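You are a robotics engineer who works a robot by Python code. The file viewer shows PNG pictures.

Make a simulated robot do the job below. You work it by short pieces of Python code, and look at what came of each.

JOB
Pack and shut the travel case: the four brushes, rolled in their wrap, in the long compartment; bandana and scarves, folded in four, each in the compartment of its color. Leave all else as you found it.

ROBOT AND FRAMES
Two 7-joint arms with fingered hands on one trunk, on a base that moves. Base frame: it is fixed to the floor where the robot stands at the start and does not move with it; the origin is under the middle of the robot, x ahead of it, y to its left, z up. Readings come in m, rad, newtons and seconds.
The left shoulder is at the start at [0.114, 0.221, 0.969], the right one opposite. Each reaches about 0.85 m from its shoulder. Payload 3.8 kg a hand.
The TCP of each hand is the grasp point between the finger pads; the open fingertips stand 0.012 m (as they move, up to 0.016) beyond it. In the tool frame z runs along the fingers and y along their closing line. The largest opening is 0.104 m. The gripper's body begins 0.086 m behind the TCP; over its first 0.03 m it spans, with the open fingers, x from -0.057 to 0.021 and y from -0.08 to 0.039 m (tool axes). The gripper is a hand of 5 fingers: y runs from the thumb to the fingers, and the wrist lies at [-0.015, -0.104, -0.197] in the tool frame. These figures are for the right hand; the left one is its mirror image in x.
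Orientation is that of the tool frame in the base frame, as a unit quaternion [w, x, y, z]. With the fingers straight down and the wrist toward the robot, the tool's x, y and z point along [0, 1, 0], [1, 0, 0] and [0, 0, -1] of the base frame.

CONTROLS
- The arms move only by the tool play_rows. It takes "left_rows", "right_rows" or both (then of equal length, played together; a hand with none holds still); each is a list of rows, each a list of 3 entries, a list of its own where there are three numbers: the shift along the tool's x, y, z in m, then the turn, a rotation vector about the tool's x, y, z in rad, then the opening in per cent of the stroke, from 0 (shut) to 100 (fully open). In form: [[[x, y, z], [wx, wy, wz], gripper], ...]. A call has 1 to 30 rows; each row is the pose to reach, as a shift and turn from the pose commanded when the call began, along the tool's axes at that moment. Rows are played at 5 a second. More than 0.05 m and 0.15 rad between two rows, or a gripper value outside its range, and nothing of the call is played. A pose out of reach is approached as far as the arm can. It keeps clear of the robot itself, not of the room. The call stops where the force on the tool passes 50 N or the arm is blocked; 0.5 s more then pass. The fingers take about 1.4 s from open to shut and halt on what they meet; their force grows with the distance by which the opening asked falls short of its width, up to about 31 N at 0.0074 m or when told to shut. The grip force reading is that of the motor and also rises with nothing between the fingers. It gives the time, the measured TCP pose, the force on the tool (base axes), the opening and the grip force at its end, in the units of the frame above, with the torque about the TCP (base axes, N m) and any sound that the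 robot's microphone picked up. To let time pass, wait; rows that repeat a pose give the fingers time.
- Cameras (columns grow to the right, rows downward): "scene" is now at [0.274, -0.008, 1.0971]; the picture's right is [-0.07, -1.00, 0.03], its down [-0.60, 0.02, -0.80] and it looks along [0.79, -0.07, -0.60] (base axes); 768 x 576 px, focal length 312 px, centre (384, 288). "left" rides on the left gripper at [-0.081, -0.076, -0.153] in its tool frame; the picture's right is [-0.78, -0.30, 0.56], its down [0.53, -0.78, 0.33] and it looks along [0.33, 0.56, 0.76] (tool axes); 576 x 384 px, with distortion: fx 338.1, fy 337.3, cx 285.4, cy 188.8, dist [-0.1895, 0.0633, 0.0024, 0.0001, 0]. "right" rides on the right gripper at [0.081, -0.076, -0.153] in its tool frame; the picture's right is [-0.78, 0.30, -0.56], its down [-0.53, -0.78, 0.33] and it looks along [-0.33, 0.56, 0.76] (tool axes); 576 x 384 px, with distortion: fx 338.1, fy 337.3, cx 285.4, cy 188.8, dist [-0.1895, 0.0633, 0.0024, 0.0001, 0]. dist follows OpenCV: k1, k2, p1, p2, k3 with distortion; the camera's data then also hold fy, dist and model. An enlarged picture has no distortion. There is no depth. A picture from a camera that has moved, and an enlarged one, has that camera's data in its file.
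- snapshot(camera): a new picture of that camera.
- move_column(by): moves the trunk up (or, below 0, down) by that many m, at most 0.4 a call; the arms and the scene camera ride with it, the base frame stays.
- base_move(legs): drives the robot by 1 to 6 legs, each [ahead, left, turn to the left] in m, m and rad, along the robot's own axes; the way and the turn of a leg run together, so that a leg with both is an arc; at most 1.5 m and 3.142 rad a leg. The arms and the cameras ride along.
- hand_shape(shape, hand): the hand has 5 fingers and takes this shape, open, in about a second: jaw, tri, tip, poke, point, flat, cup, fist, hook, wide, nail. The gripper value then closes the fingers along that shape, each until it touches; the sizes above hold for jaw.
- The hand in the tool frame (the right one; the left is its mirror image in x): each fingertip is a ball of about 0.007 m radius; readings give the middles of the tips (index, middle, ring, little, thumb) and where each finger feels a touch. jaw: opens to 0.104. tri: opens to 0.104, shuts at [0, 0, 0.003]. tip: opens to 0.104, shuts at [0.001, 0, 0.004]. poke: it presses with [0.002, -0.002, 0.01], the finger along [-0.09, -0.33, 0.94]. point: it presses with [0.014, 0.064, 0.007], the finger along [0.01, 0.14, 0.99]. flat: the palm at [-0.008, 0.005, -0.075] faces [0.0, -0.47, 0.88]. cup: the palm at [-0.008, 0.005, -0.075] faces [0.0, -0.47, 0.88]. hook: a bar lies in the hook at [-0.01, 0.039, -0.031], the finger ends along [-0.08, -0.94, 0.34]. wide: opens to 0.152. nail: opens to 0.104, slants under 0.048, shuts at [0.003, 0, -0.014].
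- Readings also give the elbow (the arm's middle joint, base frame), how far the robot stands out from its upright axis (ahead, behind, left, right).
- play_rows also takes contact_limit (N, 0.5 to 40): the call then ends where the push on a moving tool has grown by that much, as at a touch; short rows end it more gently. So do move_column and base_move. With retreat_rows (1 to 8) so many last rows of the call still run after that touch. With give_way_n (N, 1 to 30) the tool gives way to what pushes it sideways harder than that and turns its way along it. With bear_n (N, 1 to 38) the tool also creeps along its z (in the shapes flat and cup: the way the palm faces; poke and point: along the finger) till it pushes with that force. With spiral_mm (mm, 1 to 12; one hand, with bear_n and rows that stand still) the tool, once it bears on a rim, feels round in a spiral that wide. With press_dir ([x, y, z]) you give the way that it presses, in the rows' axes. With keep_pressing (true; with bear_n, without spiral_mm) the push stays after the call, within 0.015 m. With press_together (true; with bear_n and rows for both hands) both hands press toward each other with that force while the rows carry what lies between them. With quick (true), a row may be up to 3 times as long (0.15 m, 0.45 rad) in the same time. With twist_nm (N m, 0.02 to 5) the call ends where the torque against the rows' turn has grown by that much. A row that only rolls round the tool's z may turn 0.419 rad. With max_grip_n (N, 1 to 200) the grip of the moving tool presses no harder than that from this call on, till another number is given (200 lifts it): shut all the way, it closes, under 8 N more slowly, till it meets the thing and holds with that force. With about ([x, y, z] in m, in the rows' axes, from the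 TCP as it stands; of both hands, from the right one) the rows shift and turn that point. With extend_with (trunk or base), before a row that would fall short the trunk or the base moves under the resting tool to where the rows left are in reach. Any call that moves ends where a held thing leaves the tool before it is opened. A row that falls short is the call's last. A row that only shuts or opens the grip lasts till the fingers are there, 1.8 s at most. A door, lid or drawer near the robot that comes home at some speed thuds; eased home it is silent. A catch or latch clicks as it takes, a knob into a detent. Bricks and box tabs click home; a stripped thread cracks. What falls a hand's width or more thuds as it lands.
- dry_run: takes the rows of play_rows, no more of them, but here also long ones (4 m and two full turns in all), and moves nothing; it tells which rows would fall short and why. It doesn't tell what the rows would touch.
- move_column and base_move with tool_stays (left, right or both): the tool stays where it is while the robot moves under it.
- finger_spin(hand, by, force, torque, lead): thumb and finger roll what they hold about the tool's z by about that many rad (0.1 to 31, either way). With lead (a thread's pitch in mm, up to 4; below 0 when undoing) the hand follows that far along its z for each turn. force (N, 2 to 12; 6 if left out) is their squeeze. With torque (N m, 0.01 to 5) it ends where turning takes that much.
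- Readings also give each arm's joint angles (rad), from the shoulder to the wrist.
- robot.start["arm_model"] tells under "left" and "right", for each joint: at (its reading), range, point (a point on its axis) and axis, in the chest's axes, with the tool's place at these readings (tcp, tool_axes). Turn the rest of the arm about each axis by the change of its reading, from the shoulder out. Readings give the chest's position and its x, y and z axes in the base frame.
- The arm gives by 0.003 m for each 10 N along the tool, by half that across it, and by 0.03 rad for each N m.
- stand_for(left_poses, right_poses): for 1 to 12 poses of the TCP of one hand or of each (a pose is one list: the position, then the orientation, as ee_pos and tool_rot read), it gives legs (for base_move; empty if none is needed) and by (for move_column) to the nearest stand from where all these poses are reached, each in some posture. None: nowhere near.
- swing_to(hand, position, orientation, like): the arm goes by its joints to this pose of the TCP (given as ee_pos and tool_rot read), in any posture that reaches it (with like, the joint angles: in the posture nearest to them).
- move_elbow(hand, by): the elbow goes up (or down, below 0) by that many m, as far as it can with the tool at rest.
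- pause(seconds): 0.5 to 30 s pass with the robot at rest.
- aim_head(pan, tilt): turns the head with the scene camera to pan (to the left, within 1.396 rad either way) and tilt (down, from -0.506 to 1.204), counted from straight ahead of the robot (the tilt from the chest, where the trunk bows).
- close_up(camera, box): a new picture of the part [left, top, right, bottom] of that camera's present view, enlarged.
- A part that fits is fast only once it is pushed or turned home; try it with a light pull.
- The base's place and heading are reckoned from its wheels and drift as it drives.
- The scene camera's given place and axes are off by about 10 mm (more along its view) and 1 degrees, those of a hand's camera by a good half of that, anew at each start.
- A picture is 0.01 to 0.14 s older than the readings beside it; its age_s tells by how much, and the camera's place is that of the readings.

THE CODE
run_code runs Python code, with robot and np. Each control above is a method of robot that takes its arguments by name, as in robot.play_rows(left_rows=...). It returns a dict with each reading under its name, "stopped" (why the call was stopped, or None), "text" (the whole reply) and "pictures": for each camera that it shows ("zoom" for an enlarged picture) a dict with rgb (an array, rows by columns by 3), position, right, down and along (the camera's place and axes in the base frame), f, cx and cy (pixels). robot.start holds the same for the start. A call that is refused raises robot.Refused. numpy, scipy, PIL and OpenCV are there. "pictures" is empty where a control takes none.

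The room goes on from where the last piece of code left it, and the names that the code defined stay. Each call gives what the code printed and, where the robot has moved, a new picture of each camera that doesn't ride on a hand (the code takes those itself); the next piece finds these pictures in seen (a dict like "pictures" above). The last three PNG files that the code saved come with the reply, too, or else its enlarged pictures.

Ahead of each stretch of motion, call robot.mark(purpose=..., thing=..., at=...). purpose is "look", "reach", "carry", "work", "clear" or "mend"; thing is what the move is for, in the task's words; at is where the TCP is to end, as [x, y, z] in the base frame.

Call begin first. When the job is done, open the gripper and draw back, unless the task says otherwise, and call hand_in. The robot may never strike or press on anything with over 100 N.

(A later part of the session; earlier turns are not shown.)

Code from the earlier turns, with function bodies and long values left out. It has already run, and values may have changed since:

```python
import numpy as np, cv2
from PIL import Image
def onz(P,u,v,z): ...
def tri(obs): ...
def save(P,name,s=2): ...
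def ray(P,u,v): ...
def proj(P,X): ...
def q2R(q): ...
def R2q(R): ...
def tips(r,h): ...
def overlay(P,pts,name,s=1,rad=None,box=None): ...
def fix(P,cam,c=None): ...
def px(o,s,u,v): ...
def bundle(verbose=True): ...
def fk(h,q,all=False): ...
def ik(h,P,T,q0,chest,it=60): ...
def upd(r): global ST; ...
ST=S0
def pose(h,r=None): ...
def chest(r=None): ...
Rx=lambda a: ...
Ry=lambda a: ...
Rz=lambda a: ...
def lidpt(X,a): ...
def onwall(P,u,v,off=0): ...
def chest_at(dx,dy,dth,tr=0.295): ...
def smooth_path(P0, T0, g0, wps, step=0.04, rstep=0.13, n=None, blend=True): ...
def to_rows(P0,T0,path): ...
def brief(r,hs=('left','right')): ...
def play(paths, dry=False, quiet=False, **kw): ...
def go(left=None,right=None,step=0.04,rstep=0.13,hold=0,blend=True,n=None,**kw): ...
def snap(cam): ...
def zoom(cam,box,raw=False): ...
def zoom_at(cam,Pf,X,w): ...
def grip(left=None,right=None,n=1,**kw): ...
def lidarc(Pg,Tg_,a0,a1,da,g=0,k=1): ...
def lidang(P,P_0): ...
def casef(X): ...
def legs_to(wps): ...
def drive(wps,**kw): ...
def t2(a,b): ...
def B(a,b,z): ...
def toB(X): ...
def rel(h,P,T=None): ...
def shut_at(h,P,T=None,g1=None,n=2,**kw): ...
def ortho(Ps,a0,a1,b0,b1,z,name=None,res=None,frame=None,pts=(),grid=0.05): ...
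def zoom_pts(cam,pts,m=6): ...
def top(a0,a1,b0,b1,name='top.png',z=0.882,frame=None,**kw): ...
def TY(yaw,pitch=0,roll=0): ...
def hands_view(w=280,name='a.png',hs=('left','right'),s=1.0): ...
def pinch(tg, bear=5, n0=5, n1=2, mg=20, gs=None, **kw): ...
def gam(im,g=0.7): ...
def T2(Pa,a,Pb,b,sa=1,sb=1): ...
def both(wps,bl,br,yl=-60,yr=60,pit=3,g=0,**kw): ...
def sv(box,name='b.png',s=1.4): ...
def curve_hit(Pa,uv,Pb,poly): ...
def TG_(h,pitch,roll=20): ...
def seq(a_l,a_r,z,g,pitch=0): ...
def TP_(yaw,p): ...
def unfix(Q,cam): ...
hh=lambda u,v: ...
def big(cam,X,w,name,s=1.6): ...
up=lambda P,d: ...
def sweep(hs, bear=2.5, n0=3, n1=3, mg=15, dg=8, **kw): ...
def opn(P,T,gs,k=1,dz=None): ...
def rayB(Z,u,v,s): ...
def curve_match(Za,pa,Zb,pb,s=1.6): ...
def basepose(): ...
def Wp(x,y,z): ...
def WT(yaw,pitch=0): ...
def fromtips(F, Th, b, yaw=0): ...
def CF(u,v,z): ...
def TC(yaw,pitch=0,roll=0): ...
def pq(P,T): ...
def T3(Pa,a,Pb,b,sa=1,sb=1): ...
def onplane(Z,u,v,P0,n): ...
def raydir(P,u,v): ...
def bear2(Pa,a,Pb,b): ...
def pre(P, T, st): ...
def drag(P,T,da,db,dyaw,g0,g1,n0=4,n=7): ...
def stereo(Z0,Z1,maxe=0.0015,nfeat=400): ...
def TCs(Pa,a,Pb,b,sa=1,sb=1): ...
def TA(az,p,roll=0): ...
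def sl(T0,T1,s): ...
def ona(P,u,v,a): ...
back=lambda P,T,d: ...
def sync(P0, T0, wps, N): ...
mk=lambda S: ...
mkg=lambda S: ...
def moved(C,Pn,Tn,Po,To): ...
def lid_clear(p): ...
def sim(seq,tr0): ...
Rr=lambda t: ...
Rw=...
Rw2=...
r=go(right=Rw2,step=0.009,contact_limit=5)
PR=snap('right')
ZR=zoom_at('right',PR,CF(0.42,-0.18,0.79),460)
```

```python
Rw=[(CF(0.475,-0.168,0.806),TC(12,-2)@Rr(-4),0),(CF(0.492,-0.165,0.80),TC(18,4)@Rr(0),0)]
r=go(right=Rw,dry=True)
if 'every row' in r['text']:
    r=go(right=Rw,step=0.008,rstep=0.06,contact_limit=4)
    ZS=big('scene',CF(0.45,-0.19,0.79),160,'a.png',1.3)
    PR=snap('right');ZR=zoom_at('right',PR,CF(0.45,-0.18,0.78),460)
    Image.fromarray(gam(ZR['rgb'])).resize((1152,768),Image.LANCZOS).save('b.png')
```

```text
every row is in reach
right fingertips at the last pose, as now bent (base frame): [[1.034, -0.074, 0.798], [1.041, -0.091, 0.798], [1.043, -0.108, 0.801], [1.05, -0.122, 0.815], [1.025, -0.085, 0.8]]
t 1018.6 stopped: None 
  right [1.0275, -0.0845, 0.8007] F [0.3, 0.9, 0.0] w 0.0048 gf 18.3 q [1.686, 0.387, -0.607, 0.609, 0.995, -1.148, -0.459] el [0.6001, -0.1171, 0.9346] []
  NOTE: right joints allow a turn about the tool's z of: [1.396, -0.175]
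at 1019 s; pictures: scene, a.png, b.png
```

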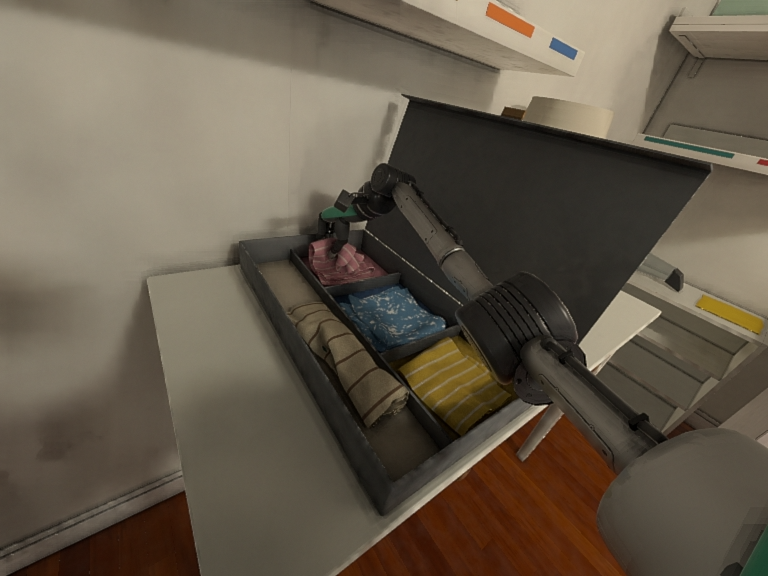

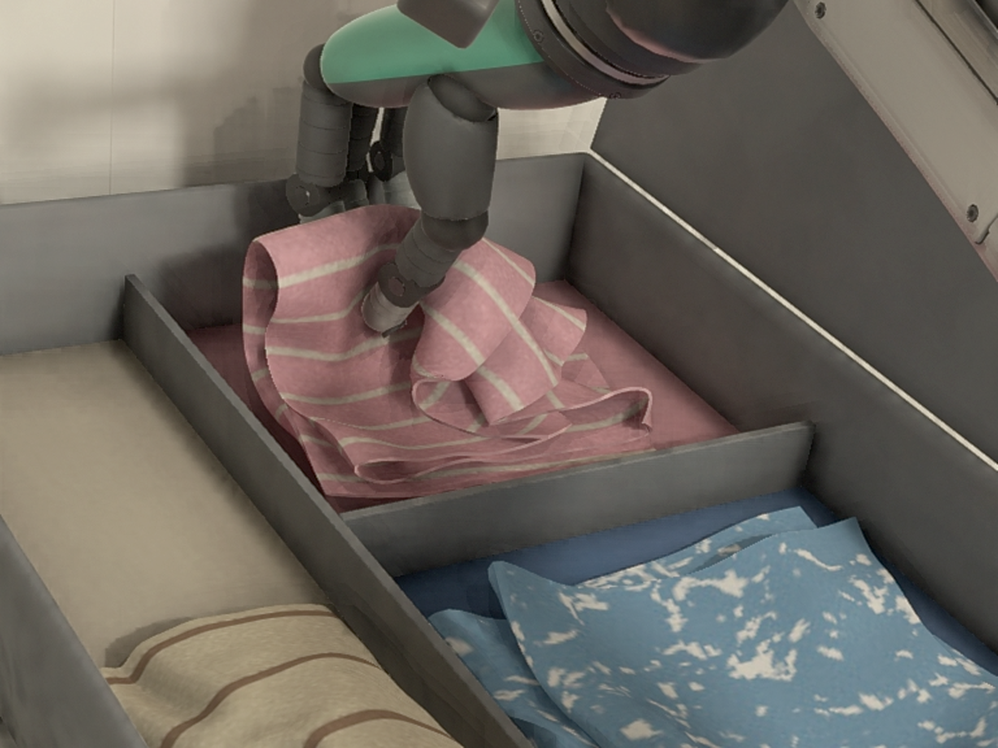

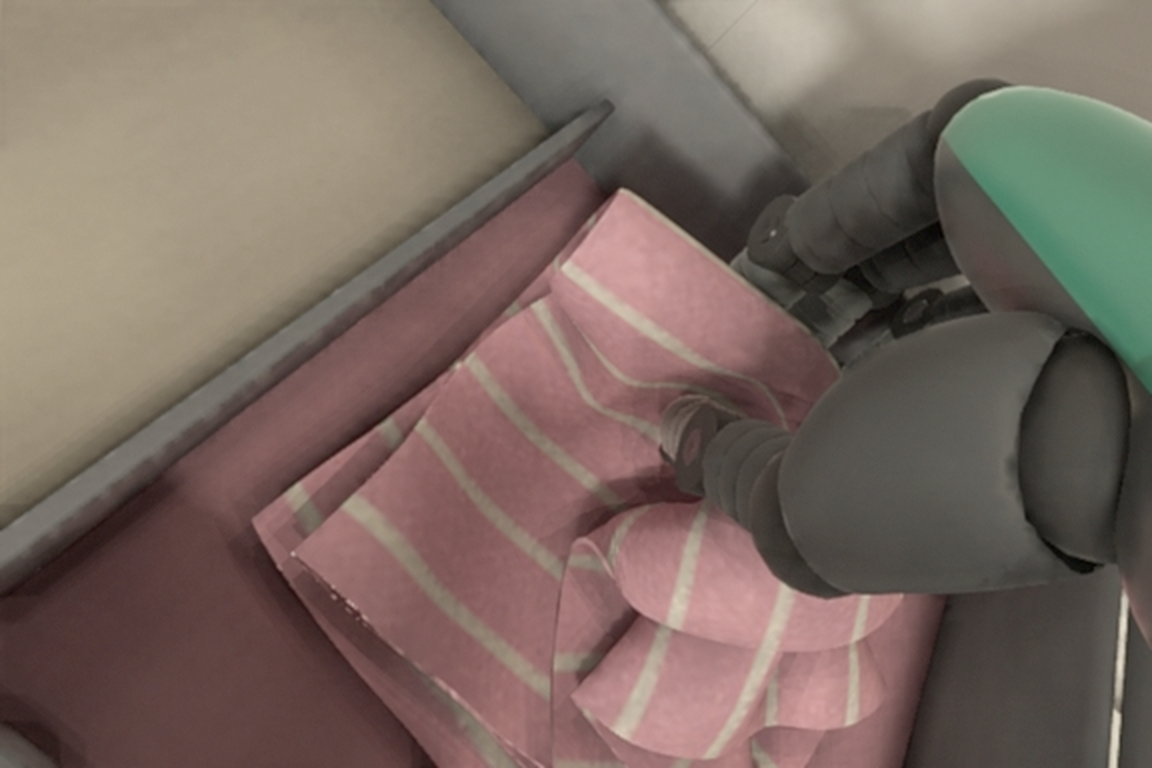

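```python
print([casef(onz(ZR,p[0]/2,p[1]/2,0.77)).round(3) for p in((253,520),(430,760),(577,160))],[casef(onz(ZS,p[0]/1.3,p[1]/1.3,0.77)).round(3) for p in((325,497),(655,447),(565,281),(185,330))])
T1=TC(14,6)@Rr(0)
Rw=[(CF(0.488,-0.168,0.791),T1,0)]
Rw2=[(CF(0.492,-0.172,0.80),TC(12,20)@Rr(0),24),(CF(0.505,-0.178,0.815),TC(10,34)@Rr(0),24),(CF(0.495,-0.18,0.86),TC(5,36)@Rr(0),16)]
r=go(right=Rw+Rw2,dry=True)
if 'every row' in r['text']:
    r=go(right=Rw,step=0.006,contact_limit=4)
    robot.mark(purpose='clear',thing='pink scarf',at=[float(v) for v in Rw2[-1][0]])
    r=grip(right=20,contact_limit=4)
    ZS=big('scene',CF(0.46,-0.19,0.79),140,'a.png',1.3)
    PR=snap('right');ZR=zoom_at('right',PR,CF(0.46,-0.19,0.78),460)
    Image.fromarray(gam(ZR['rgb'])).resize((1152,768),Image.LANCZOS).save('b.png')
```

```text
[array([ 0.424, -0.117,  0.77 ]), array([ 0.415, -0.171,  0.77 ]), array([ 0.544, -0.099,  0.77 ])] [array([ 0.424, -0.115,  0.77 ]), array([ 0.419, -0.24 ,  0.77 ]), array([ 0.542, -0.274,  0.77 ]), array([ 0.541, -0.112,  0.77 ])]
every row is in reach
right fingertips at the last pose, as now bent (base frame): [[1.041, -0.09, 0.863], [1.044, -0.108, 0.864], [1.041, -0.126, 0.864], [1.038, -0.141, 0.877], [1.03, -0.099, 0.858]]
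t 1019.6 stopped: None 
  right [1.0246, -0.0872, 0.7913] F [1.1, -0.6, 0.5] w 0.0048 gf 18.2 q [1.611, 0.461, -0.667, 0.771, 0.991, -1.105, -0.307] el [0.5885, -0.1361, 0.916] []
  NOTE: right joints allow a turn about the tool's z of: [1.396, -0.175]
t 1020.6 stopped: None 
  right [1.0246, -0.0872, 0.7912] F [0.4, 0.5, 0.1] w 0.0206 gf 0.1 q [1.611, 0.459, -0.667, 0.77, 0.991, -1.105, -0.309] el [0.5885, -0.1361, 0.916] []
  NOTE: right joints allow a turn about the tool's z of: [1.396, -0.175]
at 1021 s; pictures: scene, a.png, b.png
```

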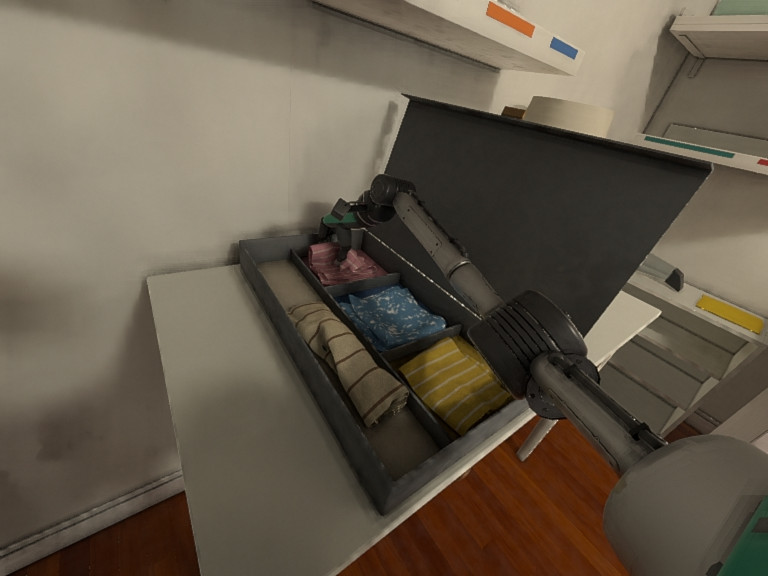

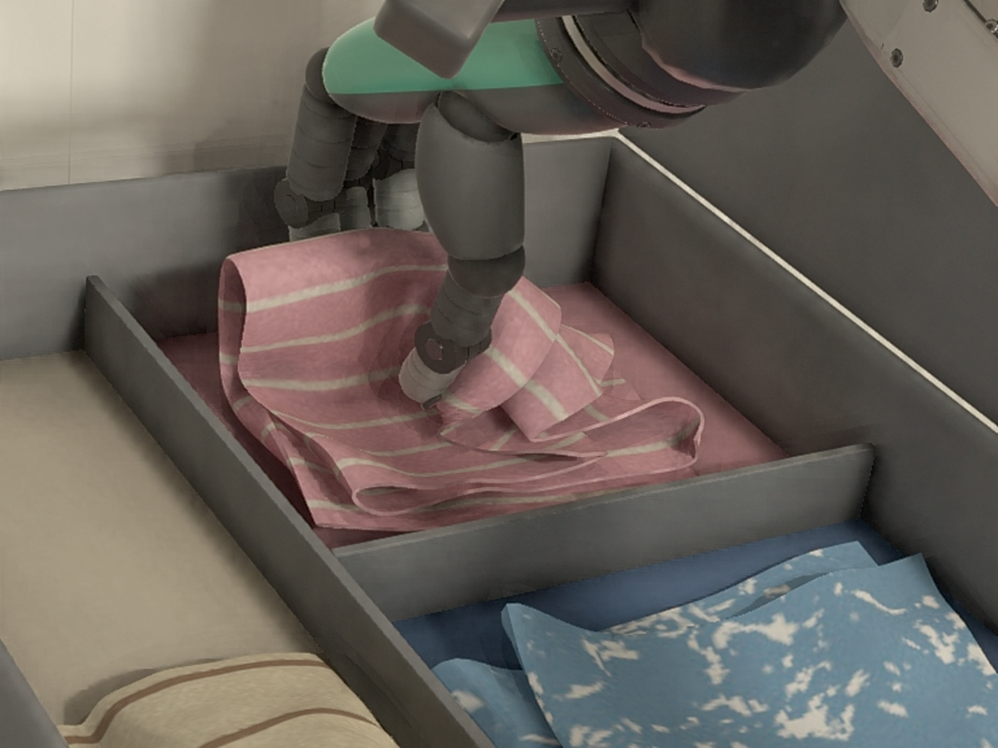

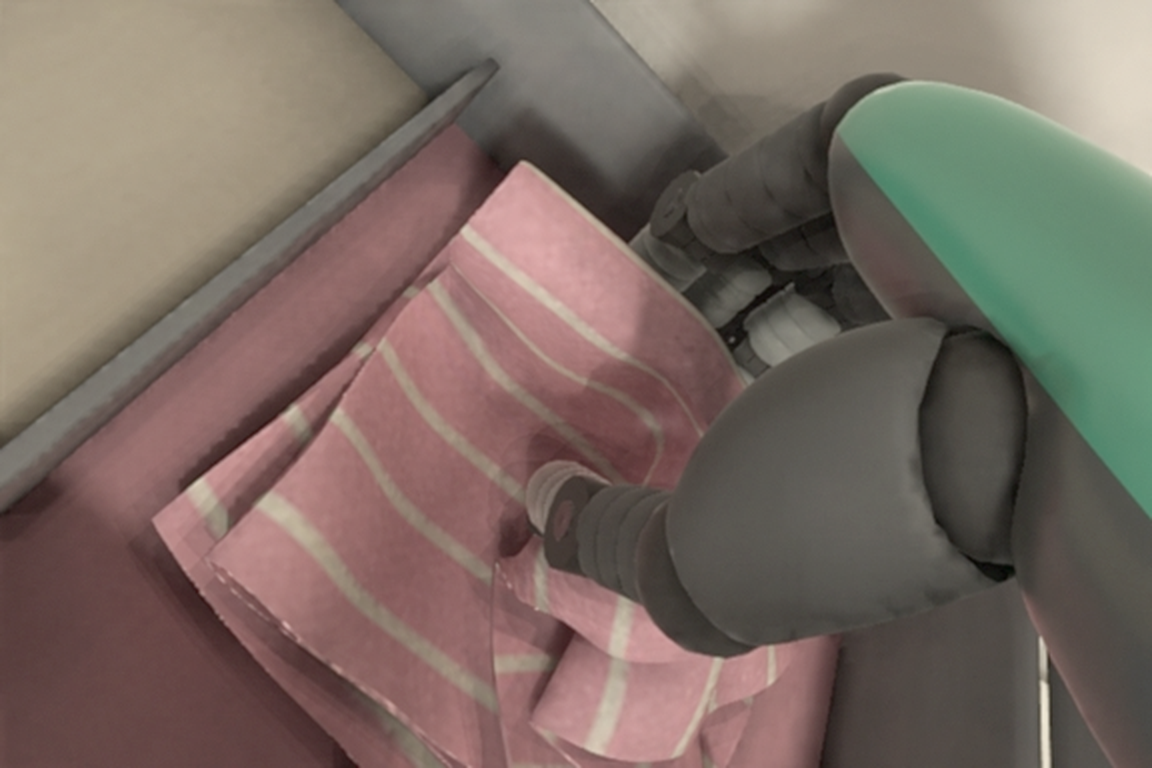

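```python
Rw2=[(CF(0.494,-0.185,0.796),TC(10,16)@Rr(4),20),(CF(0.503,-0.205,0.80),TC(6,26)@Rr(8),18),(CF(0.510,-0.225,0.803),TC(2,34)@Rr(10),16)]
r=go(right=Rw2,dry=True)
if 'every row' in r['text']:
    robot.mark(purpose='work',thing='pink scarf',at=[float(v) for v in Rw2[-1][0]])
    r=go(right=Rw2,step=0.008,rstep=0.06,contact_limit=3)
    el=np.array(r['right_elbow']);print(casef(el),lid_clear(el))
    ZS=big('scene',CF(0.46,-0.19,0.79),140,'a.png',1.3)
    PR=snap('right');ZR=zoom_at('right',PR,CF(0.47,-0.19,0.78),460)
    Image.fromarray(gam(ZR['rgb'])).resize((1152,768),Image.LANCZOS).save('b.png')
```

```text
every row is in reach
right fingertips at the last pose, as now bent (base frame): [[1.067, -0.136, 0.809], [1.067, -0.153, 0.812], [1.065, -0.169, 0.818], [1.06, -0.182, 0.831], [1.037, -0.146, 0.791]]
t 1023.2 stopped: stopped in row 6 (right hand): the arm was blocked (forearm on something outside); the commanded pose is now the measured one 
  right [1.0362, -0.106, 0.8041] F [1.0, -0.5, -0.2] w 0.0204 gf 0.1 q [1.504, 0.618, -0.754, 1.051, 0.908, -0.887, -0.079] el [0.5638, -0.173, 0.8918] []
  NOTE: right joints allow a turn about the tool's z of: [1.571, -0.524] | the right forearm leant on something, up to 51 N | hardest press of base, trunk or arm so far: 48 N | stops so far: 1 | stopped in row 6 (right hand): the arm was blocked (forearm on something outside); the commanded pose is now the measured one
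[ 0.0221 -0.212   0.8918] 0.09074580238343992
at 1024 s; hardest press of base, trunk or arm so far: 48 N; pictures: scene, a.png, b.png
```

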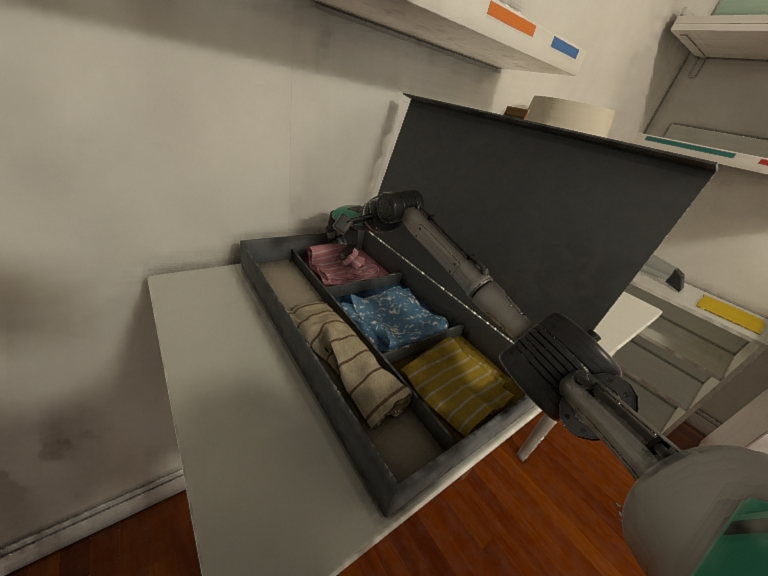

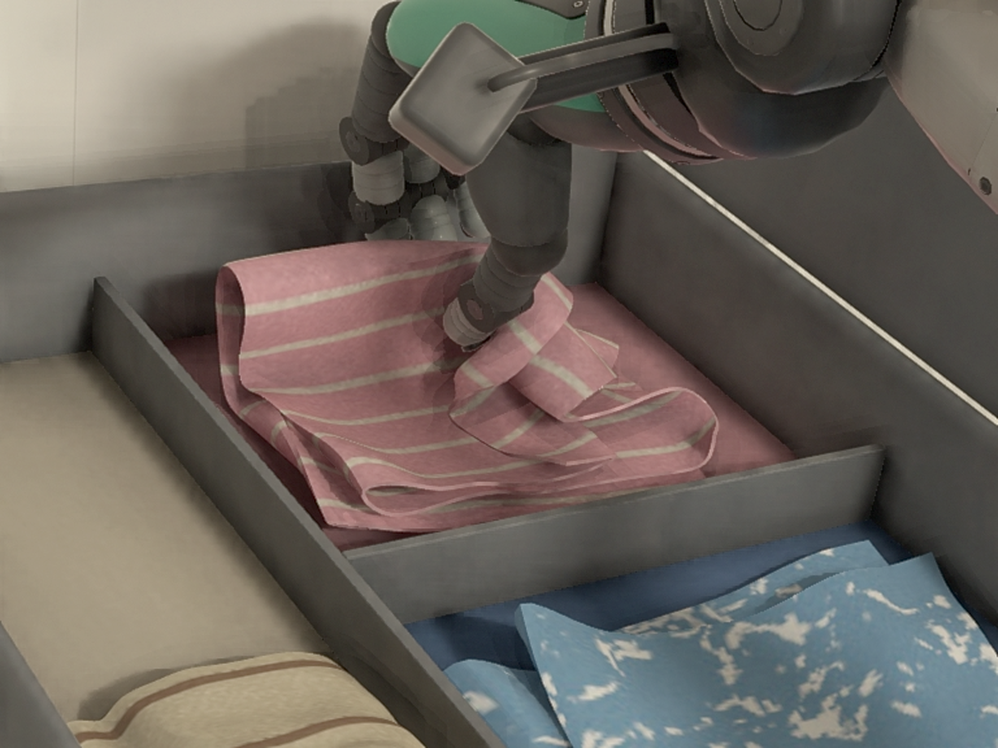

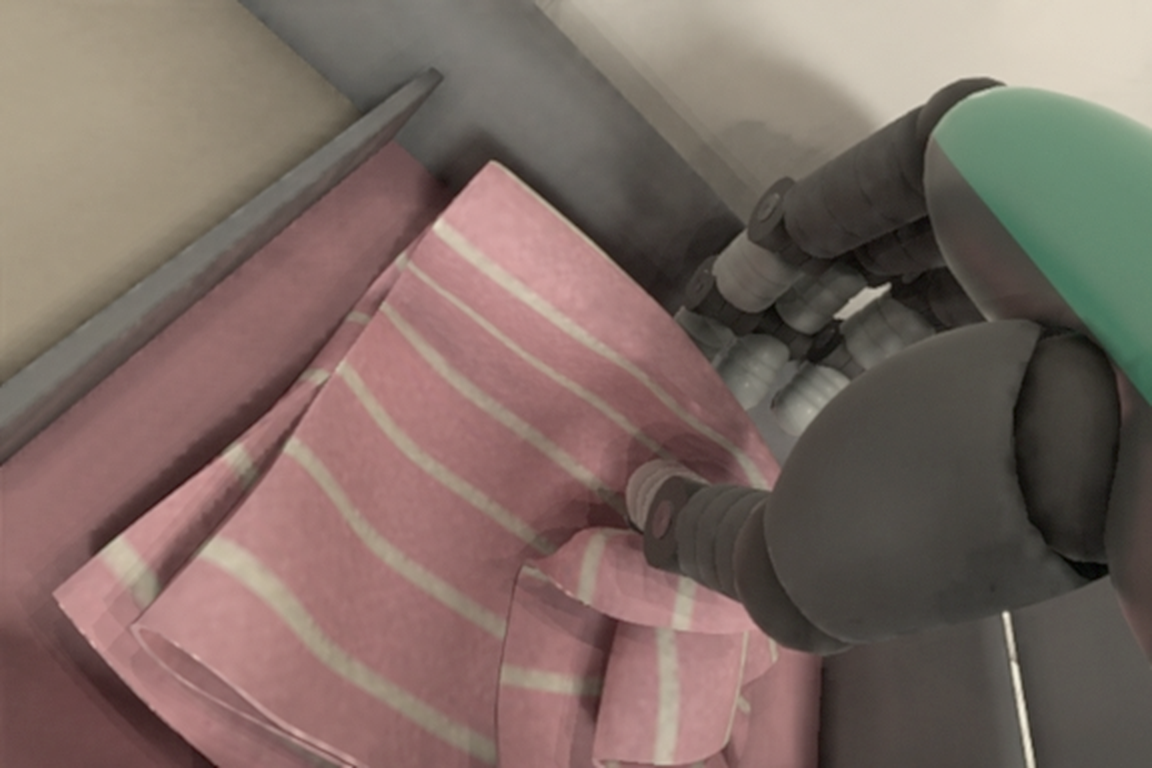

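```python
sim([(pose('right')[0],pose('right')[1],0.14)],0.082)
robot.mark(purpose='mend',thing='pink scarf',at=[float(v) for v in pose('right')[0]])
r=upd(robot.move_column(by=0.058,tool_stays='both'));brief(r)
el=np.array(r['right_elbow']);print(casef(el),lid_clear(el),r['trunk travel left (down, up)'],casef(pose('right')[0]))
Zt=top(-0.05,0.58,-0.36,0.05,'a.png',z=0.79,frame=CF)
ZS=big('scene',CF(0.46,-0.19,0.79),130,'b.png',1.3)
```

```text
[ 0.499 -0.187  0.804] 0.14 err 0.0 q [ 1.4   0.52 -0.79  0.83  0.94 -0.72 -0.19] el [ 0.013 -0.187  0.948] lid 0.125 wrist-lid 0.111
t 1025.4 stopped: None 
  left [0.792, 0.4413, 1.0274] F [-0.4, -0.5, -0.3] w 0.0299 gf 0.0 q [0.314, 1.749, -0.016, 2.016, -0.148, 0.302, 1.868] el [0.3348, 0.7092, 1.1016] []
  right [1.0361, -0.1059, 0.8027] F [-0.4, 0.1, -0.8] w 0.0204 gf 0.1 q [1.407, 0.482, -0.789, 0.742, 0.972, -0.695, -0.244] el [0.554, -0.1387, 0.9563] []
  NOTE: hardest press of base, trunk or arm so far: 48 N | stops so far: 1
[ 0.0154 -0.177   0.9563] 0.135946256553481 [-0.139, 0.317] [ 0.4985 -0.1872  0.8027]
at 1026 s; hardest press of base, trunk or arm so far: 48 N; pictures: scene, a.png, b.png
```

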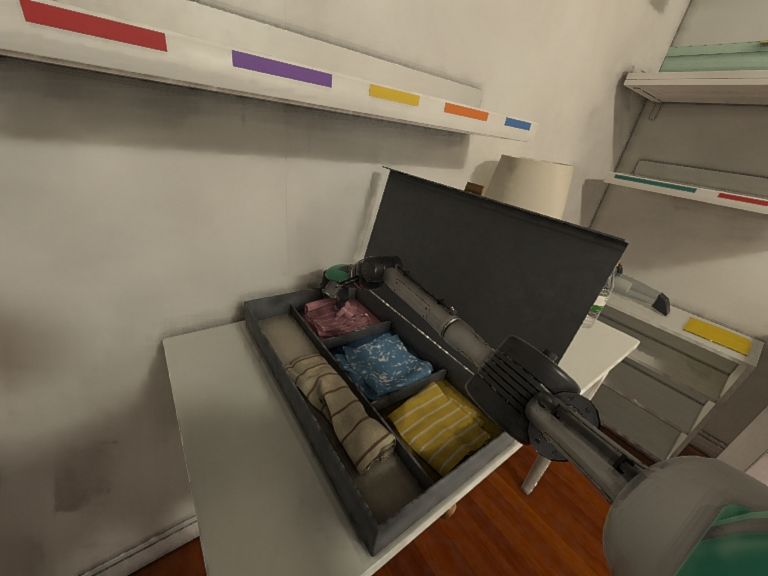

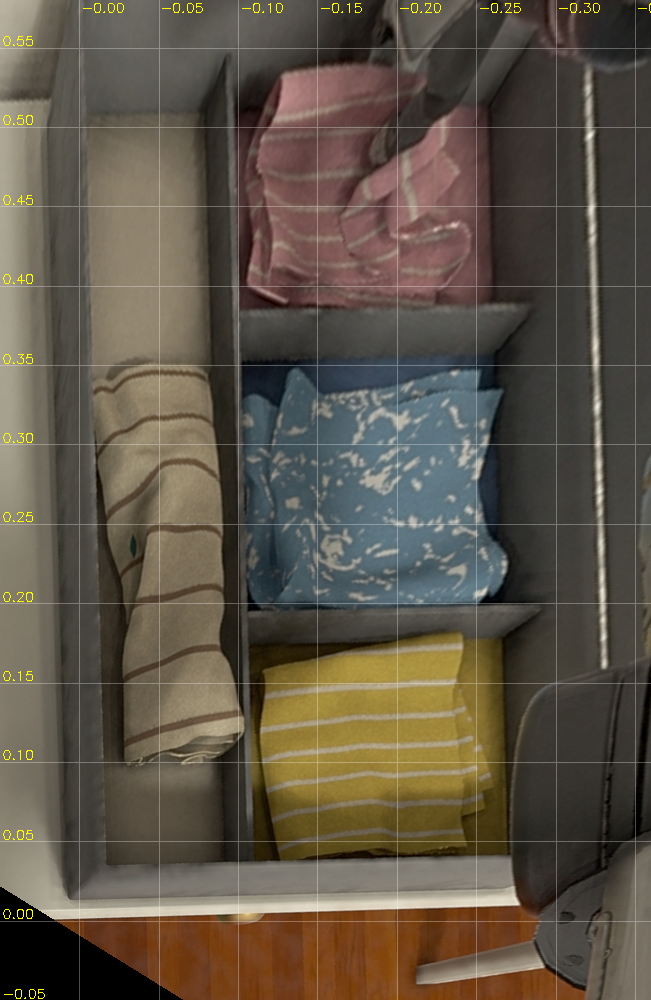

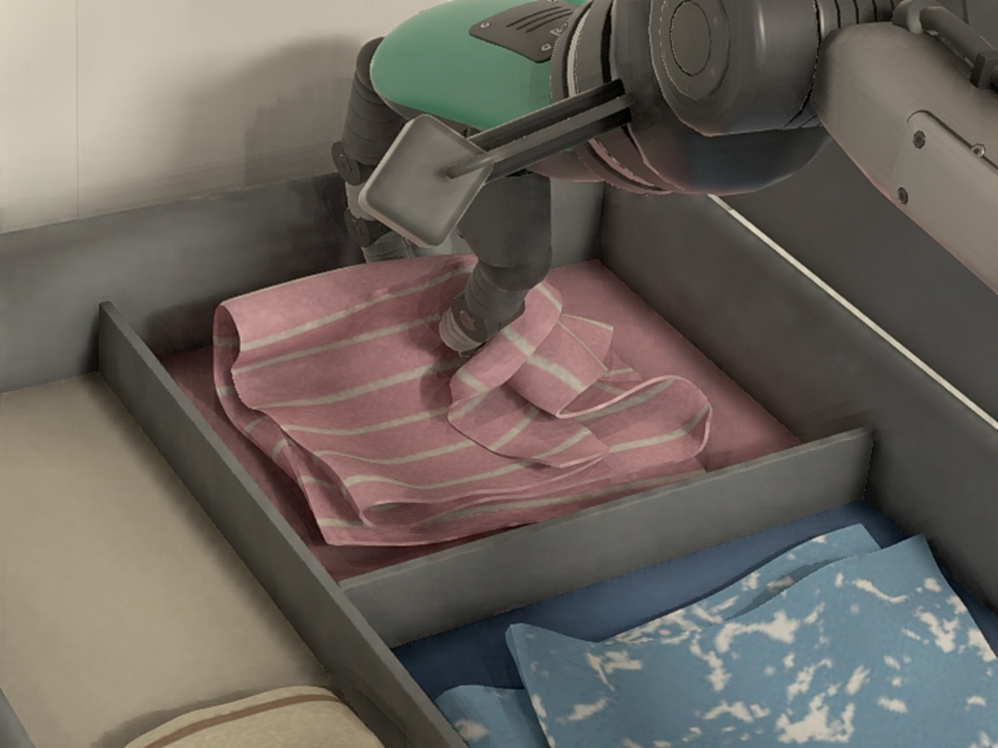

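```python
def safe(wps,tr=None,zmin=0.925,cmin=0.09,v=True):
    tr=tr or -ST['trunk travel left (down, up)'][0];X,Y,Hh=ST['robot x, y, heading'];c=chest_at(X,Y,np.degrees(Hh),tr)
    q=np.array(ST['right_joint angles']);ok=True;zs=[];cs=[];es=[];ws=[]
    for P,T,g in smooth_path(*pose('right'),0,wps,0.015,0.08):
        q,e,el=ik('right',P,T,q,c);zs.append(el[2]);cs.append(lid_clear(el));es.append(e);ws.append(lid_clear(P+T@np.array([-0.015,-0.104,-0.197])))
    if v: print('elbow zmin %.3f lid %.3f wrist-lid %.3f err %.4f'%(min(zs),min(cs),min(ws),max(es)))
    return min(zs)>zmin and min(cs)>cmin and min(ws)>0.06 and max(es)<0.002
Rw2=[(CF(0.500,-0.205,0.797),TC(6,19)@Rr(8),18),(CF(0.511,-0.228,0.797),TC(2,24)@Rr(10),14)]
r=go(right=Rw2,dry=True)
if safe(Rw2) and 'every row' in r['text']:
    robot.mark(purpose='work',thing='pink scarf',at=[float(v) for v in Rw2[-1][0]])
    r=go(right=Rw2,step=0.008,rstep=0.06,contact_limit=3)
    el=np.array(r['right_elbow']);print(casef(el),lid_clear(el))
    ZS=big('scene',CF(0.46,-0.19,0.79),130,'a.png',1.3)
    PR=snap('right');ZR=zoom_at('right',PR,CF(0.47,-0.2,0.78),460)
    Image.fromarray(gam(ZR['rgb'])).resize((1152,768),Image.LANCZOS).save('b.png')
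```

```text
every row is in reach
right fingertips at the last pose, as now bent (base frame): [[1.069, -0.139, 0.801], [1.07, -0.155, 0.803], [1.069, -0.171, 0.81], [1.067, -0.184, 0.824], [1.037, -0.148, 0.788]]
elbow zmin 0.937 lid 0.118 wrist-lid 0.098 err 0.0000
t 1028.0 stopped: None 
  right [1.0523, -0.1461, 0.7977] F [-0.4, 0.2, -0.3] w 0.0128 gf 2.9 q [1.361, 0.497, -0.791, 0.737, 0.726, -0.522, 0.007] el [0.546, -0.1434, 0.9454] []
  NOTE: right joints allow a turn about the tool's z of: [1.047, 0.0] | hardest press of base, trunk or arm so far: 48 N | stops so far: 1
[ 0.007  -0.1809  0.9454] 0.13032574840504954
at 1028 s; hardest press of base, trunk or arm so far: 48 N; pictures: scene, a.png, b.png
```

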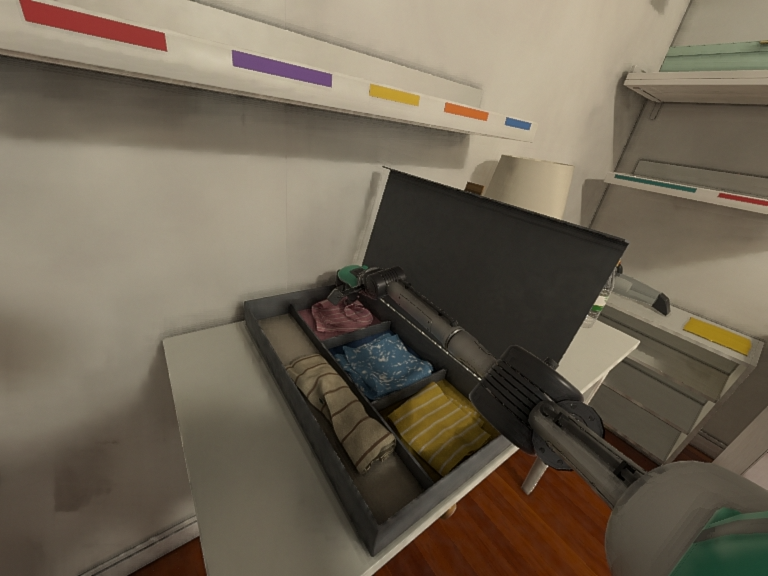

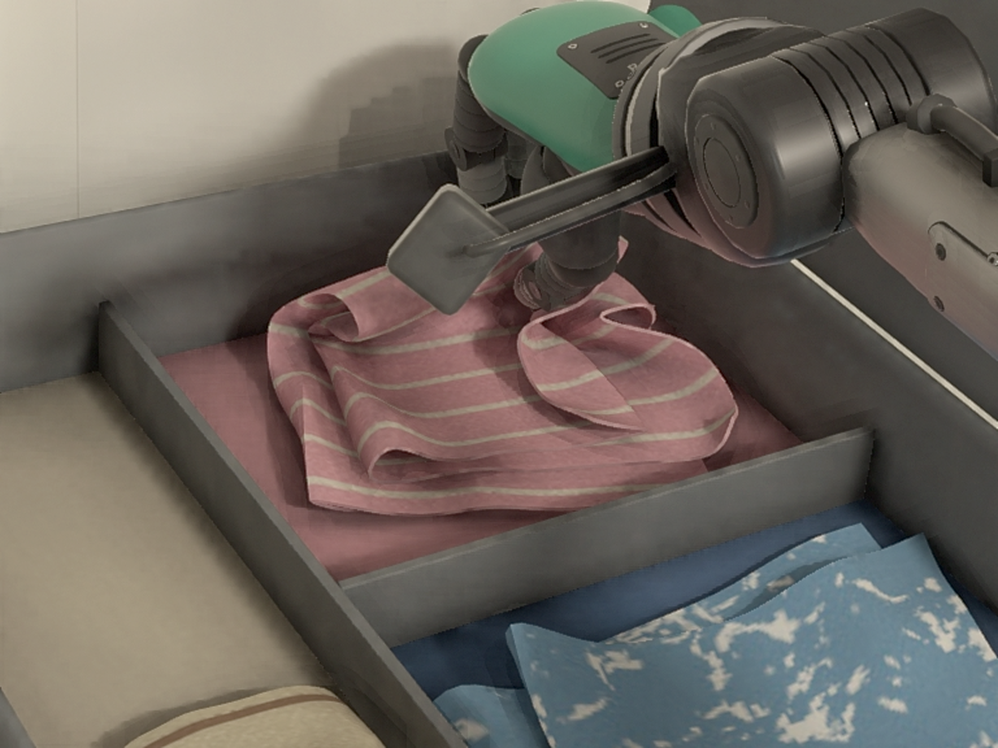

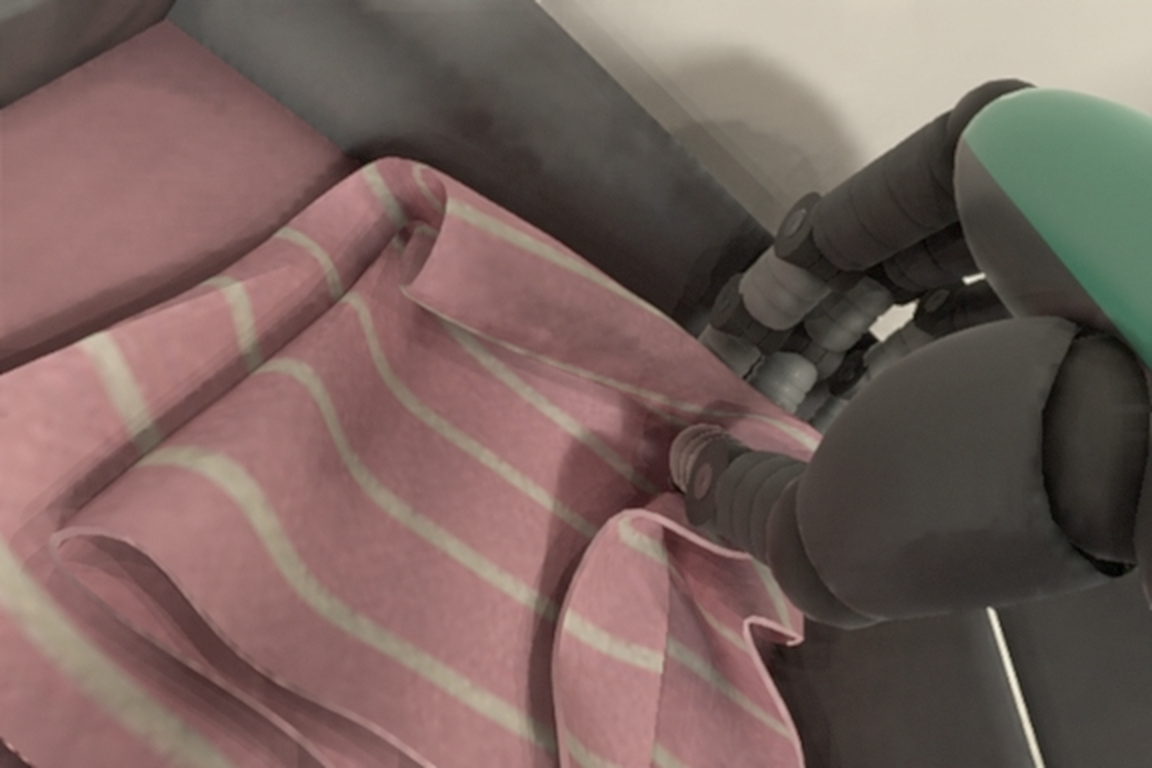

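```python
ZS=big('scene',CF(0.50,-0.22,0.795),64,'a.png',1.3)
PR=snap('right');ZR=zoom_at('right',PR,pose('right')[0],200)
Image.fromarray(gam(ZR['rgb'])).resize((1152,768),Image.LANCZOS).save('b.png')
print([casef(t).round(3).tolist() for t in tips(ST,'right')])
```

```text
[[0.523, -0.222, 0.799], [0.522, -0.239, 0.802], [0.518, -0.257, 0.806], [0.515, -0.269, 0.82], [0.506, -0.228, 0.794]]
at 1028 s; hardest press of base, trunk or arm so far: 48 N; pictures: a.png, b.png
```

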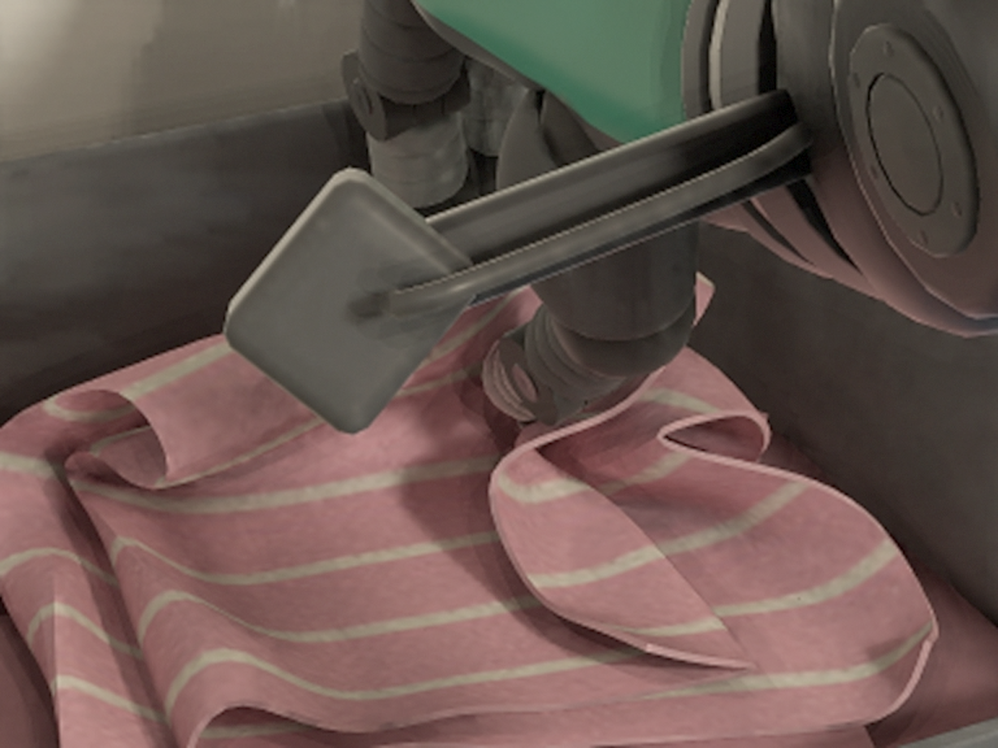

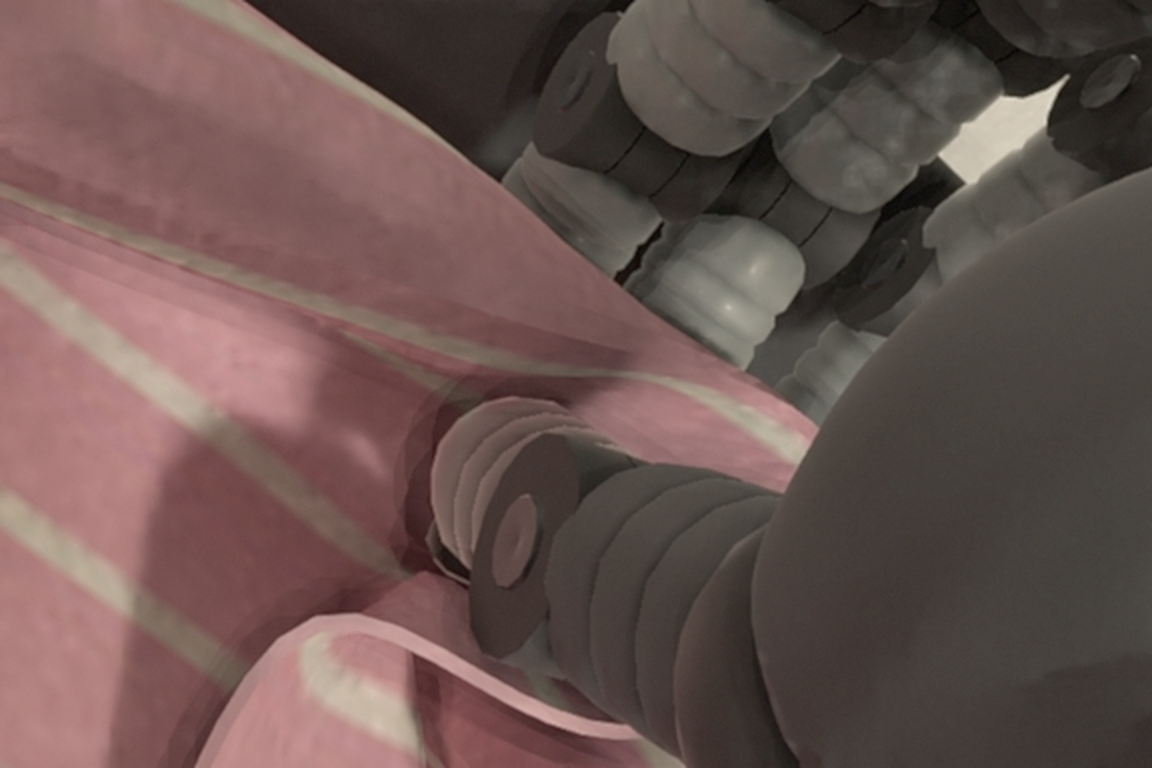

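```python
Rw=[(CF(0.495,-0.22,0.83),TC(2,14)@Rr(8),0),(CF(0.455,-0.205,0.875),TC(2,0)@Rr(6),0),(CF(0.415,-0.195,0.905),TC(2,-12)@Rr(4),0)]
r=go(right=Rw,dry=True)
if safe(Rw) and 'every row' in r['text']:
    robot.mark(purpose='mend',thing='pink scarf',at=[float(v) for v in Rw[-1][0]])
    r=grip(right=0,max_grip_n=18)
    r=go(right=Rw,step=0.012,rstep=0.07)
    el=np.array(r['right_elbow']);print(casef(el),lid_clear(el))
    ZS=big('scene',CF(0.42,-0.19,0.85),150,'a.png',1.3)
    PR=snap('right');ZR=zoom_at('right',PR,CF(0.41,-0.19,0.84),460)
    Image.fromarray(gam(ZR['rgb'])).resize((1152,768),Image.LANCZOS).save('b.png')
```

```text
every row is in reach
right fingertips at the last pose, as now bent (base frame): [[0.963, -0.114, 0.898], [0.966, -0.131, 0.899], [0.965, -0.148, 0.905], [0.971, -0.161, 0.917], [0.943, -0.121, 0.905]]
elbow zmin 0.941 lid 0.119 wrist-lid 0.099 err 0.0001
t 1029.3 stopped: None 
  right [1.0521, -0.1463, 0.7975] F [0.5, 0.2, -0.3] w 0.0066 gf 17.8 q [1.361, 0.497, -0.791, 0.738, 0.726, -0.522, 0.007] el [0.546, -0.1434, 0.9454] []
  NOTE: right joints allow a turn about the tool's z of: [1.047, 0.0] | hardest press of base, trunk or arm so far: 48 N | stops so far: 1
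t 1032.6 stopped: None 
  right [0.9533, -0.12, 0.9055] F [-0.2, -0.2, -0.1] w 0.0055 gf 18.0 q [1.714, 0.433, -0.803, 0.649, 0.887, -1.44, -0.098] el [0.5731, -0.1255, 1.0354] []
  NOTE: right joints allow a turn about the tool's z of: [1.047, -0.175] | hardest press of base, trunk or arm so far: 48 N | stops so far: 1
[ 0.0356 -0.1655  1.0354] 0.16029435521432864
at 1034 s; hardest press of base, trunk or arm so far: 48 N; pictures: scene, a.png, b.png
```

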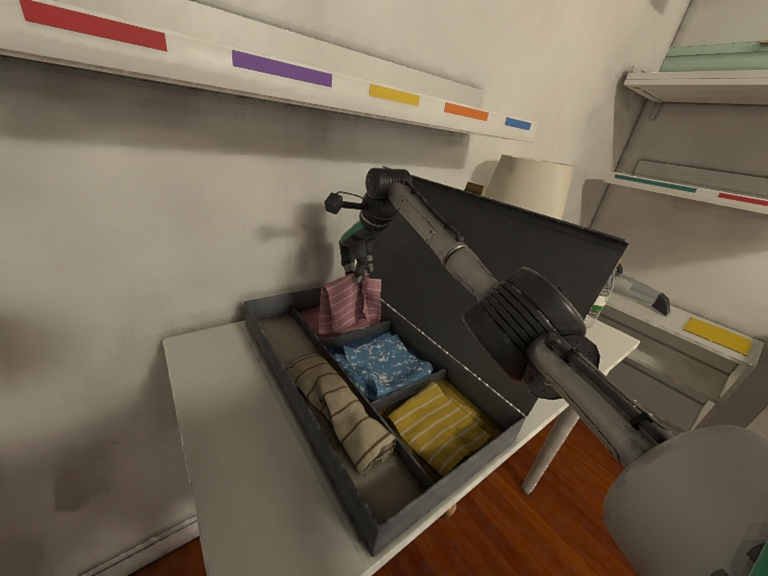

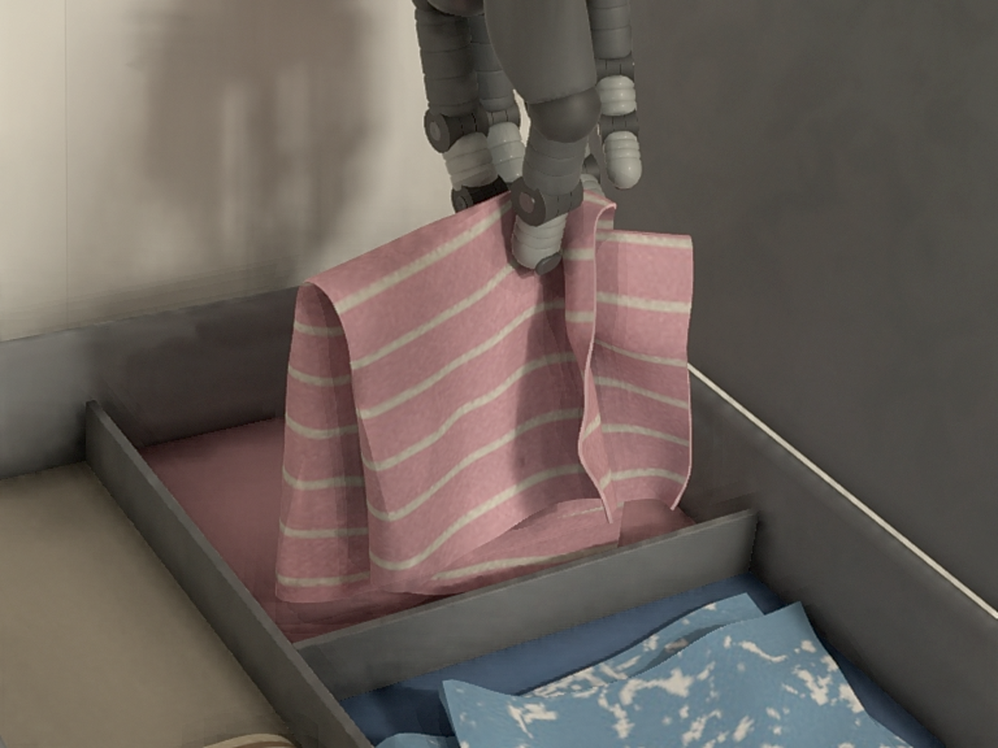

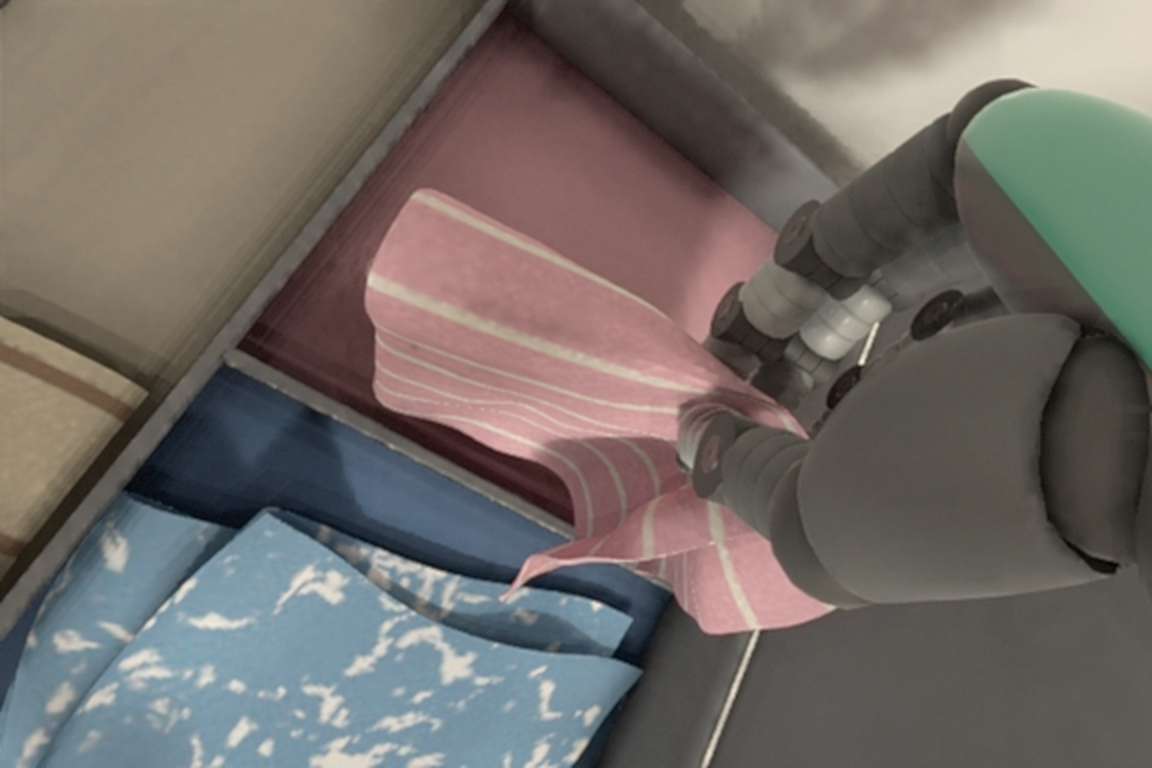

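```python
for k,p in {'F left':(277,600),'T left':(375,590),'F right':(620,547),'T inner corner':(673,510),'ridge left':(312,283)}.items():
    print(k,[casef(onz(ZS,p[0]/1.3,p[1]/1.3,z)).round(3).tolist() for z in (0.77,0.785,0.80,0.815,0.90)])
for k,(a,b) in {'ridge left':((312,283),(425,190)),'T left':((375,590),(378,402)),'T outer corner':((610,522),(502,600)),'div':((298,645),(228,355))}.items(): print(k,TCs(ZS,a,ZR,b,1.3,2))
print(casef(pose('right')[0]))
```

```text
F left [[0.431, -0.118, 0.77], [0.413, -0.109, 0.785], [0.395, -0.1, 0.8], [0.377, -0.092, 0.815], [0.273, -0.042, 0.9]]
T left [[0.423, -0.151, 0.77], [0.405, -0.141, 0.785], [0.387, -0.131, 0.8], [0.369, -0.121, 0.815], [0.268, -0.065, 0.9]]
F right [[0.41, -0.244, 0.77], [0.393, -0.231, 0.785], [0.375, -0.218, 0.8], [0.358, -0.205, 0.815], [0.259, -0.131, 0.9]]
T inner corner [[0.423, -0.276, 0.77], [0.405, -0.262, 0.785], [0.387, -0.248, 0.8], [0.369, -0.233, 0.815], [0.268, -0.153, 0.9]]
ridge left [[0.636, -0.226, 0.77], [0.611, -0.213, 0.785], [0.586, -0.201, 0.8], [0.56, -0.188, 0.815], [0.417, -0.118, 0.9]]
ridge left (array([ 0.42 , -0.117,  0.899]), [array([-4.5, -1. ]), array([1.9, 4.4])])
T left (array([ 0.391, -0.139,  0.795]), [array([12.3, -0.6]), array([-4.6, -7. ])])
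T outer corner (array([ 0.357, -0.199,  0.827]), [array([ 1.1, -0.4]), array([-0.5, -0.7])])
div (array([ 0.38 , -0.102,  0.792]), [array([1.1, 0.1]), array([-0.4, -0.7])])
[ 0.4148 -0.1938  0.9055]
at 1034 s; hardest press of base, trunk or arm so far: 48 N; pictures: none, as the robot has not moved
```

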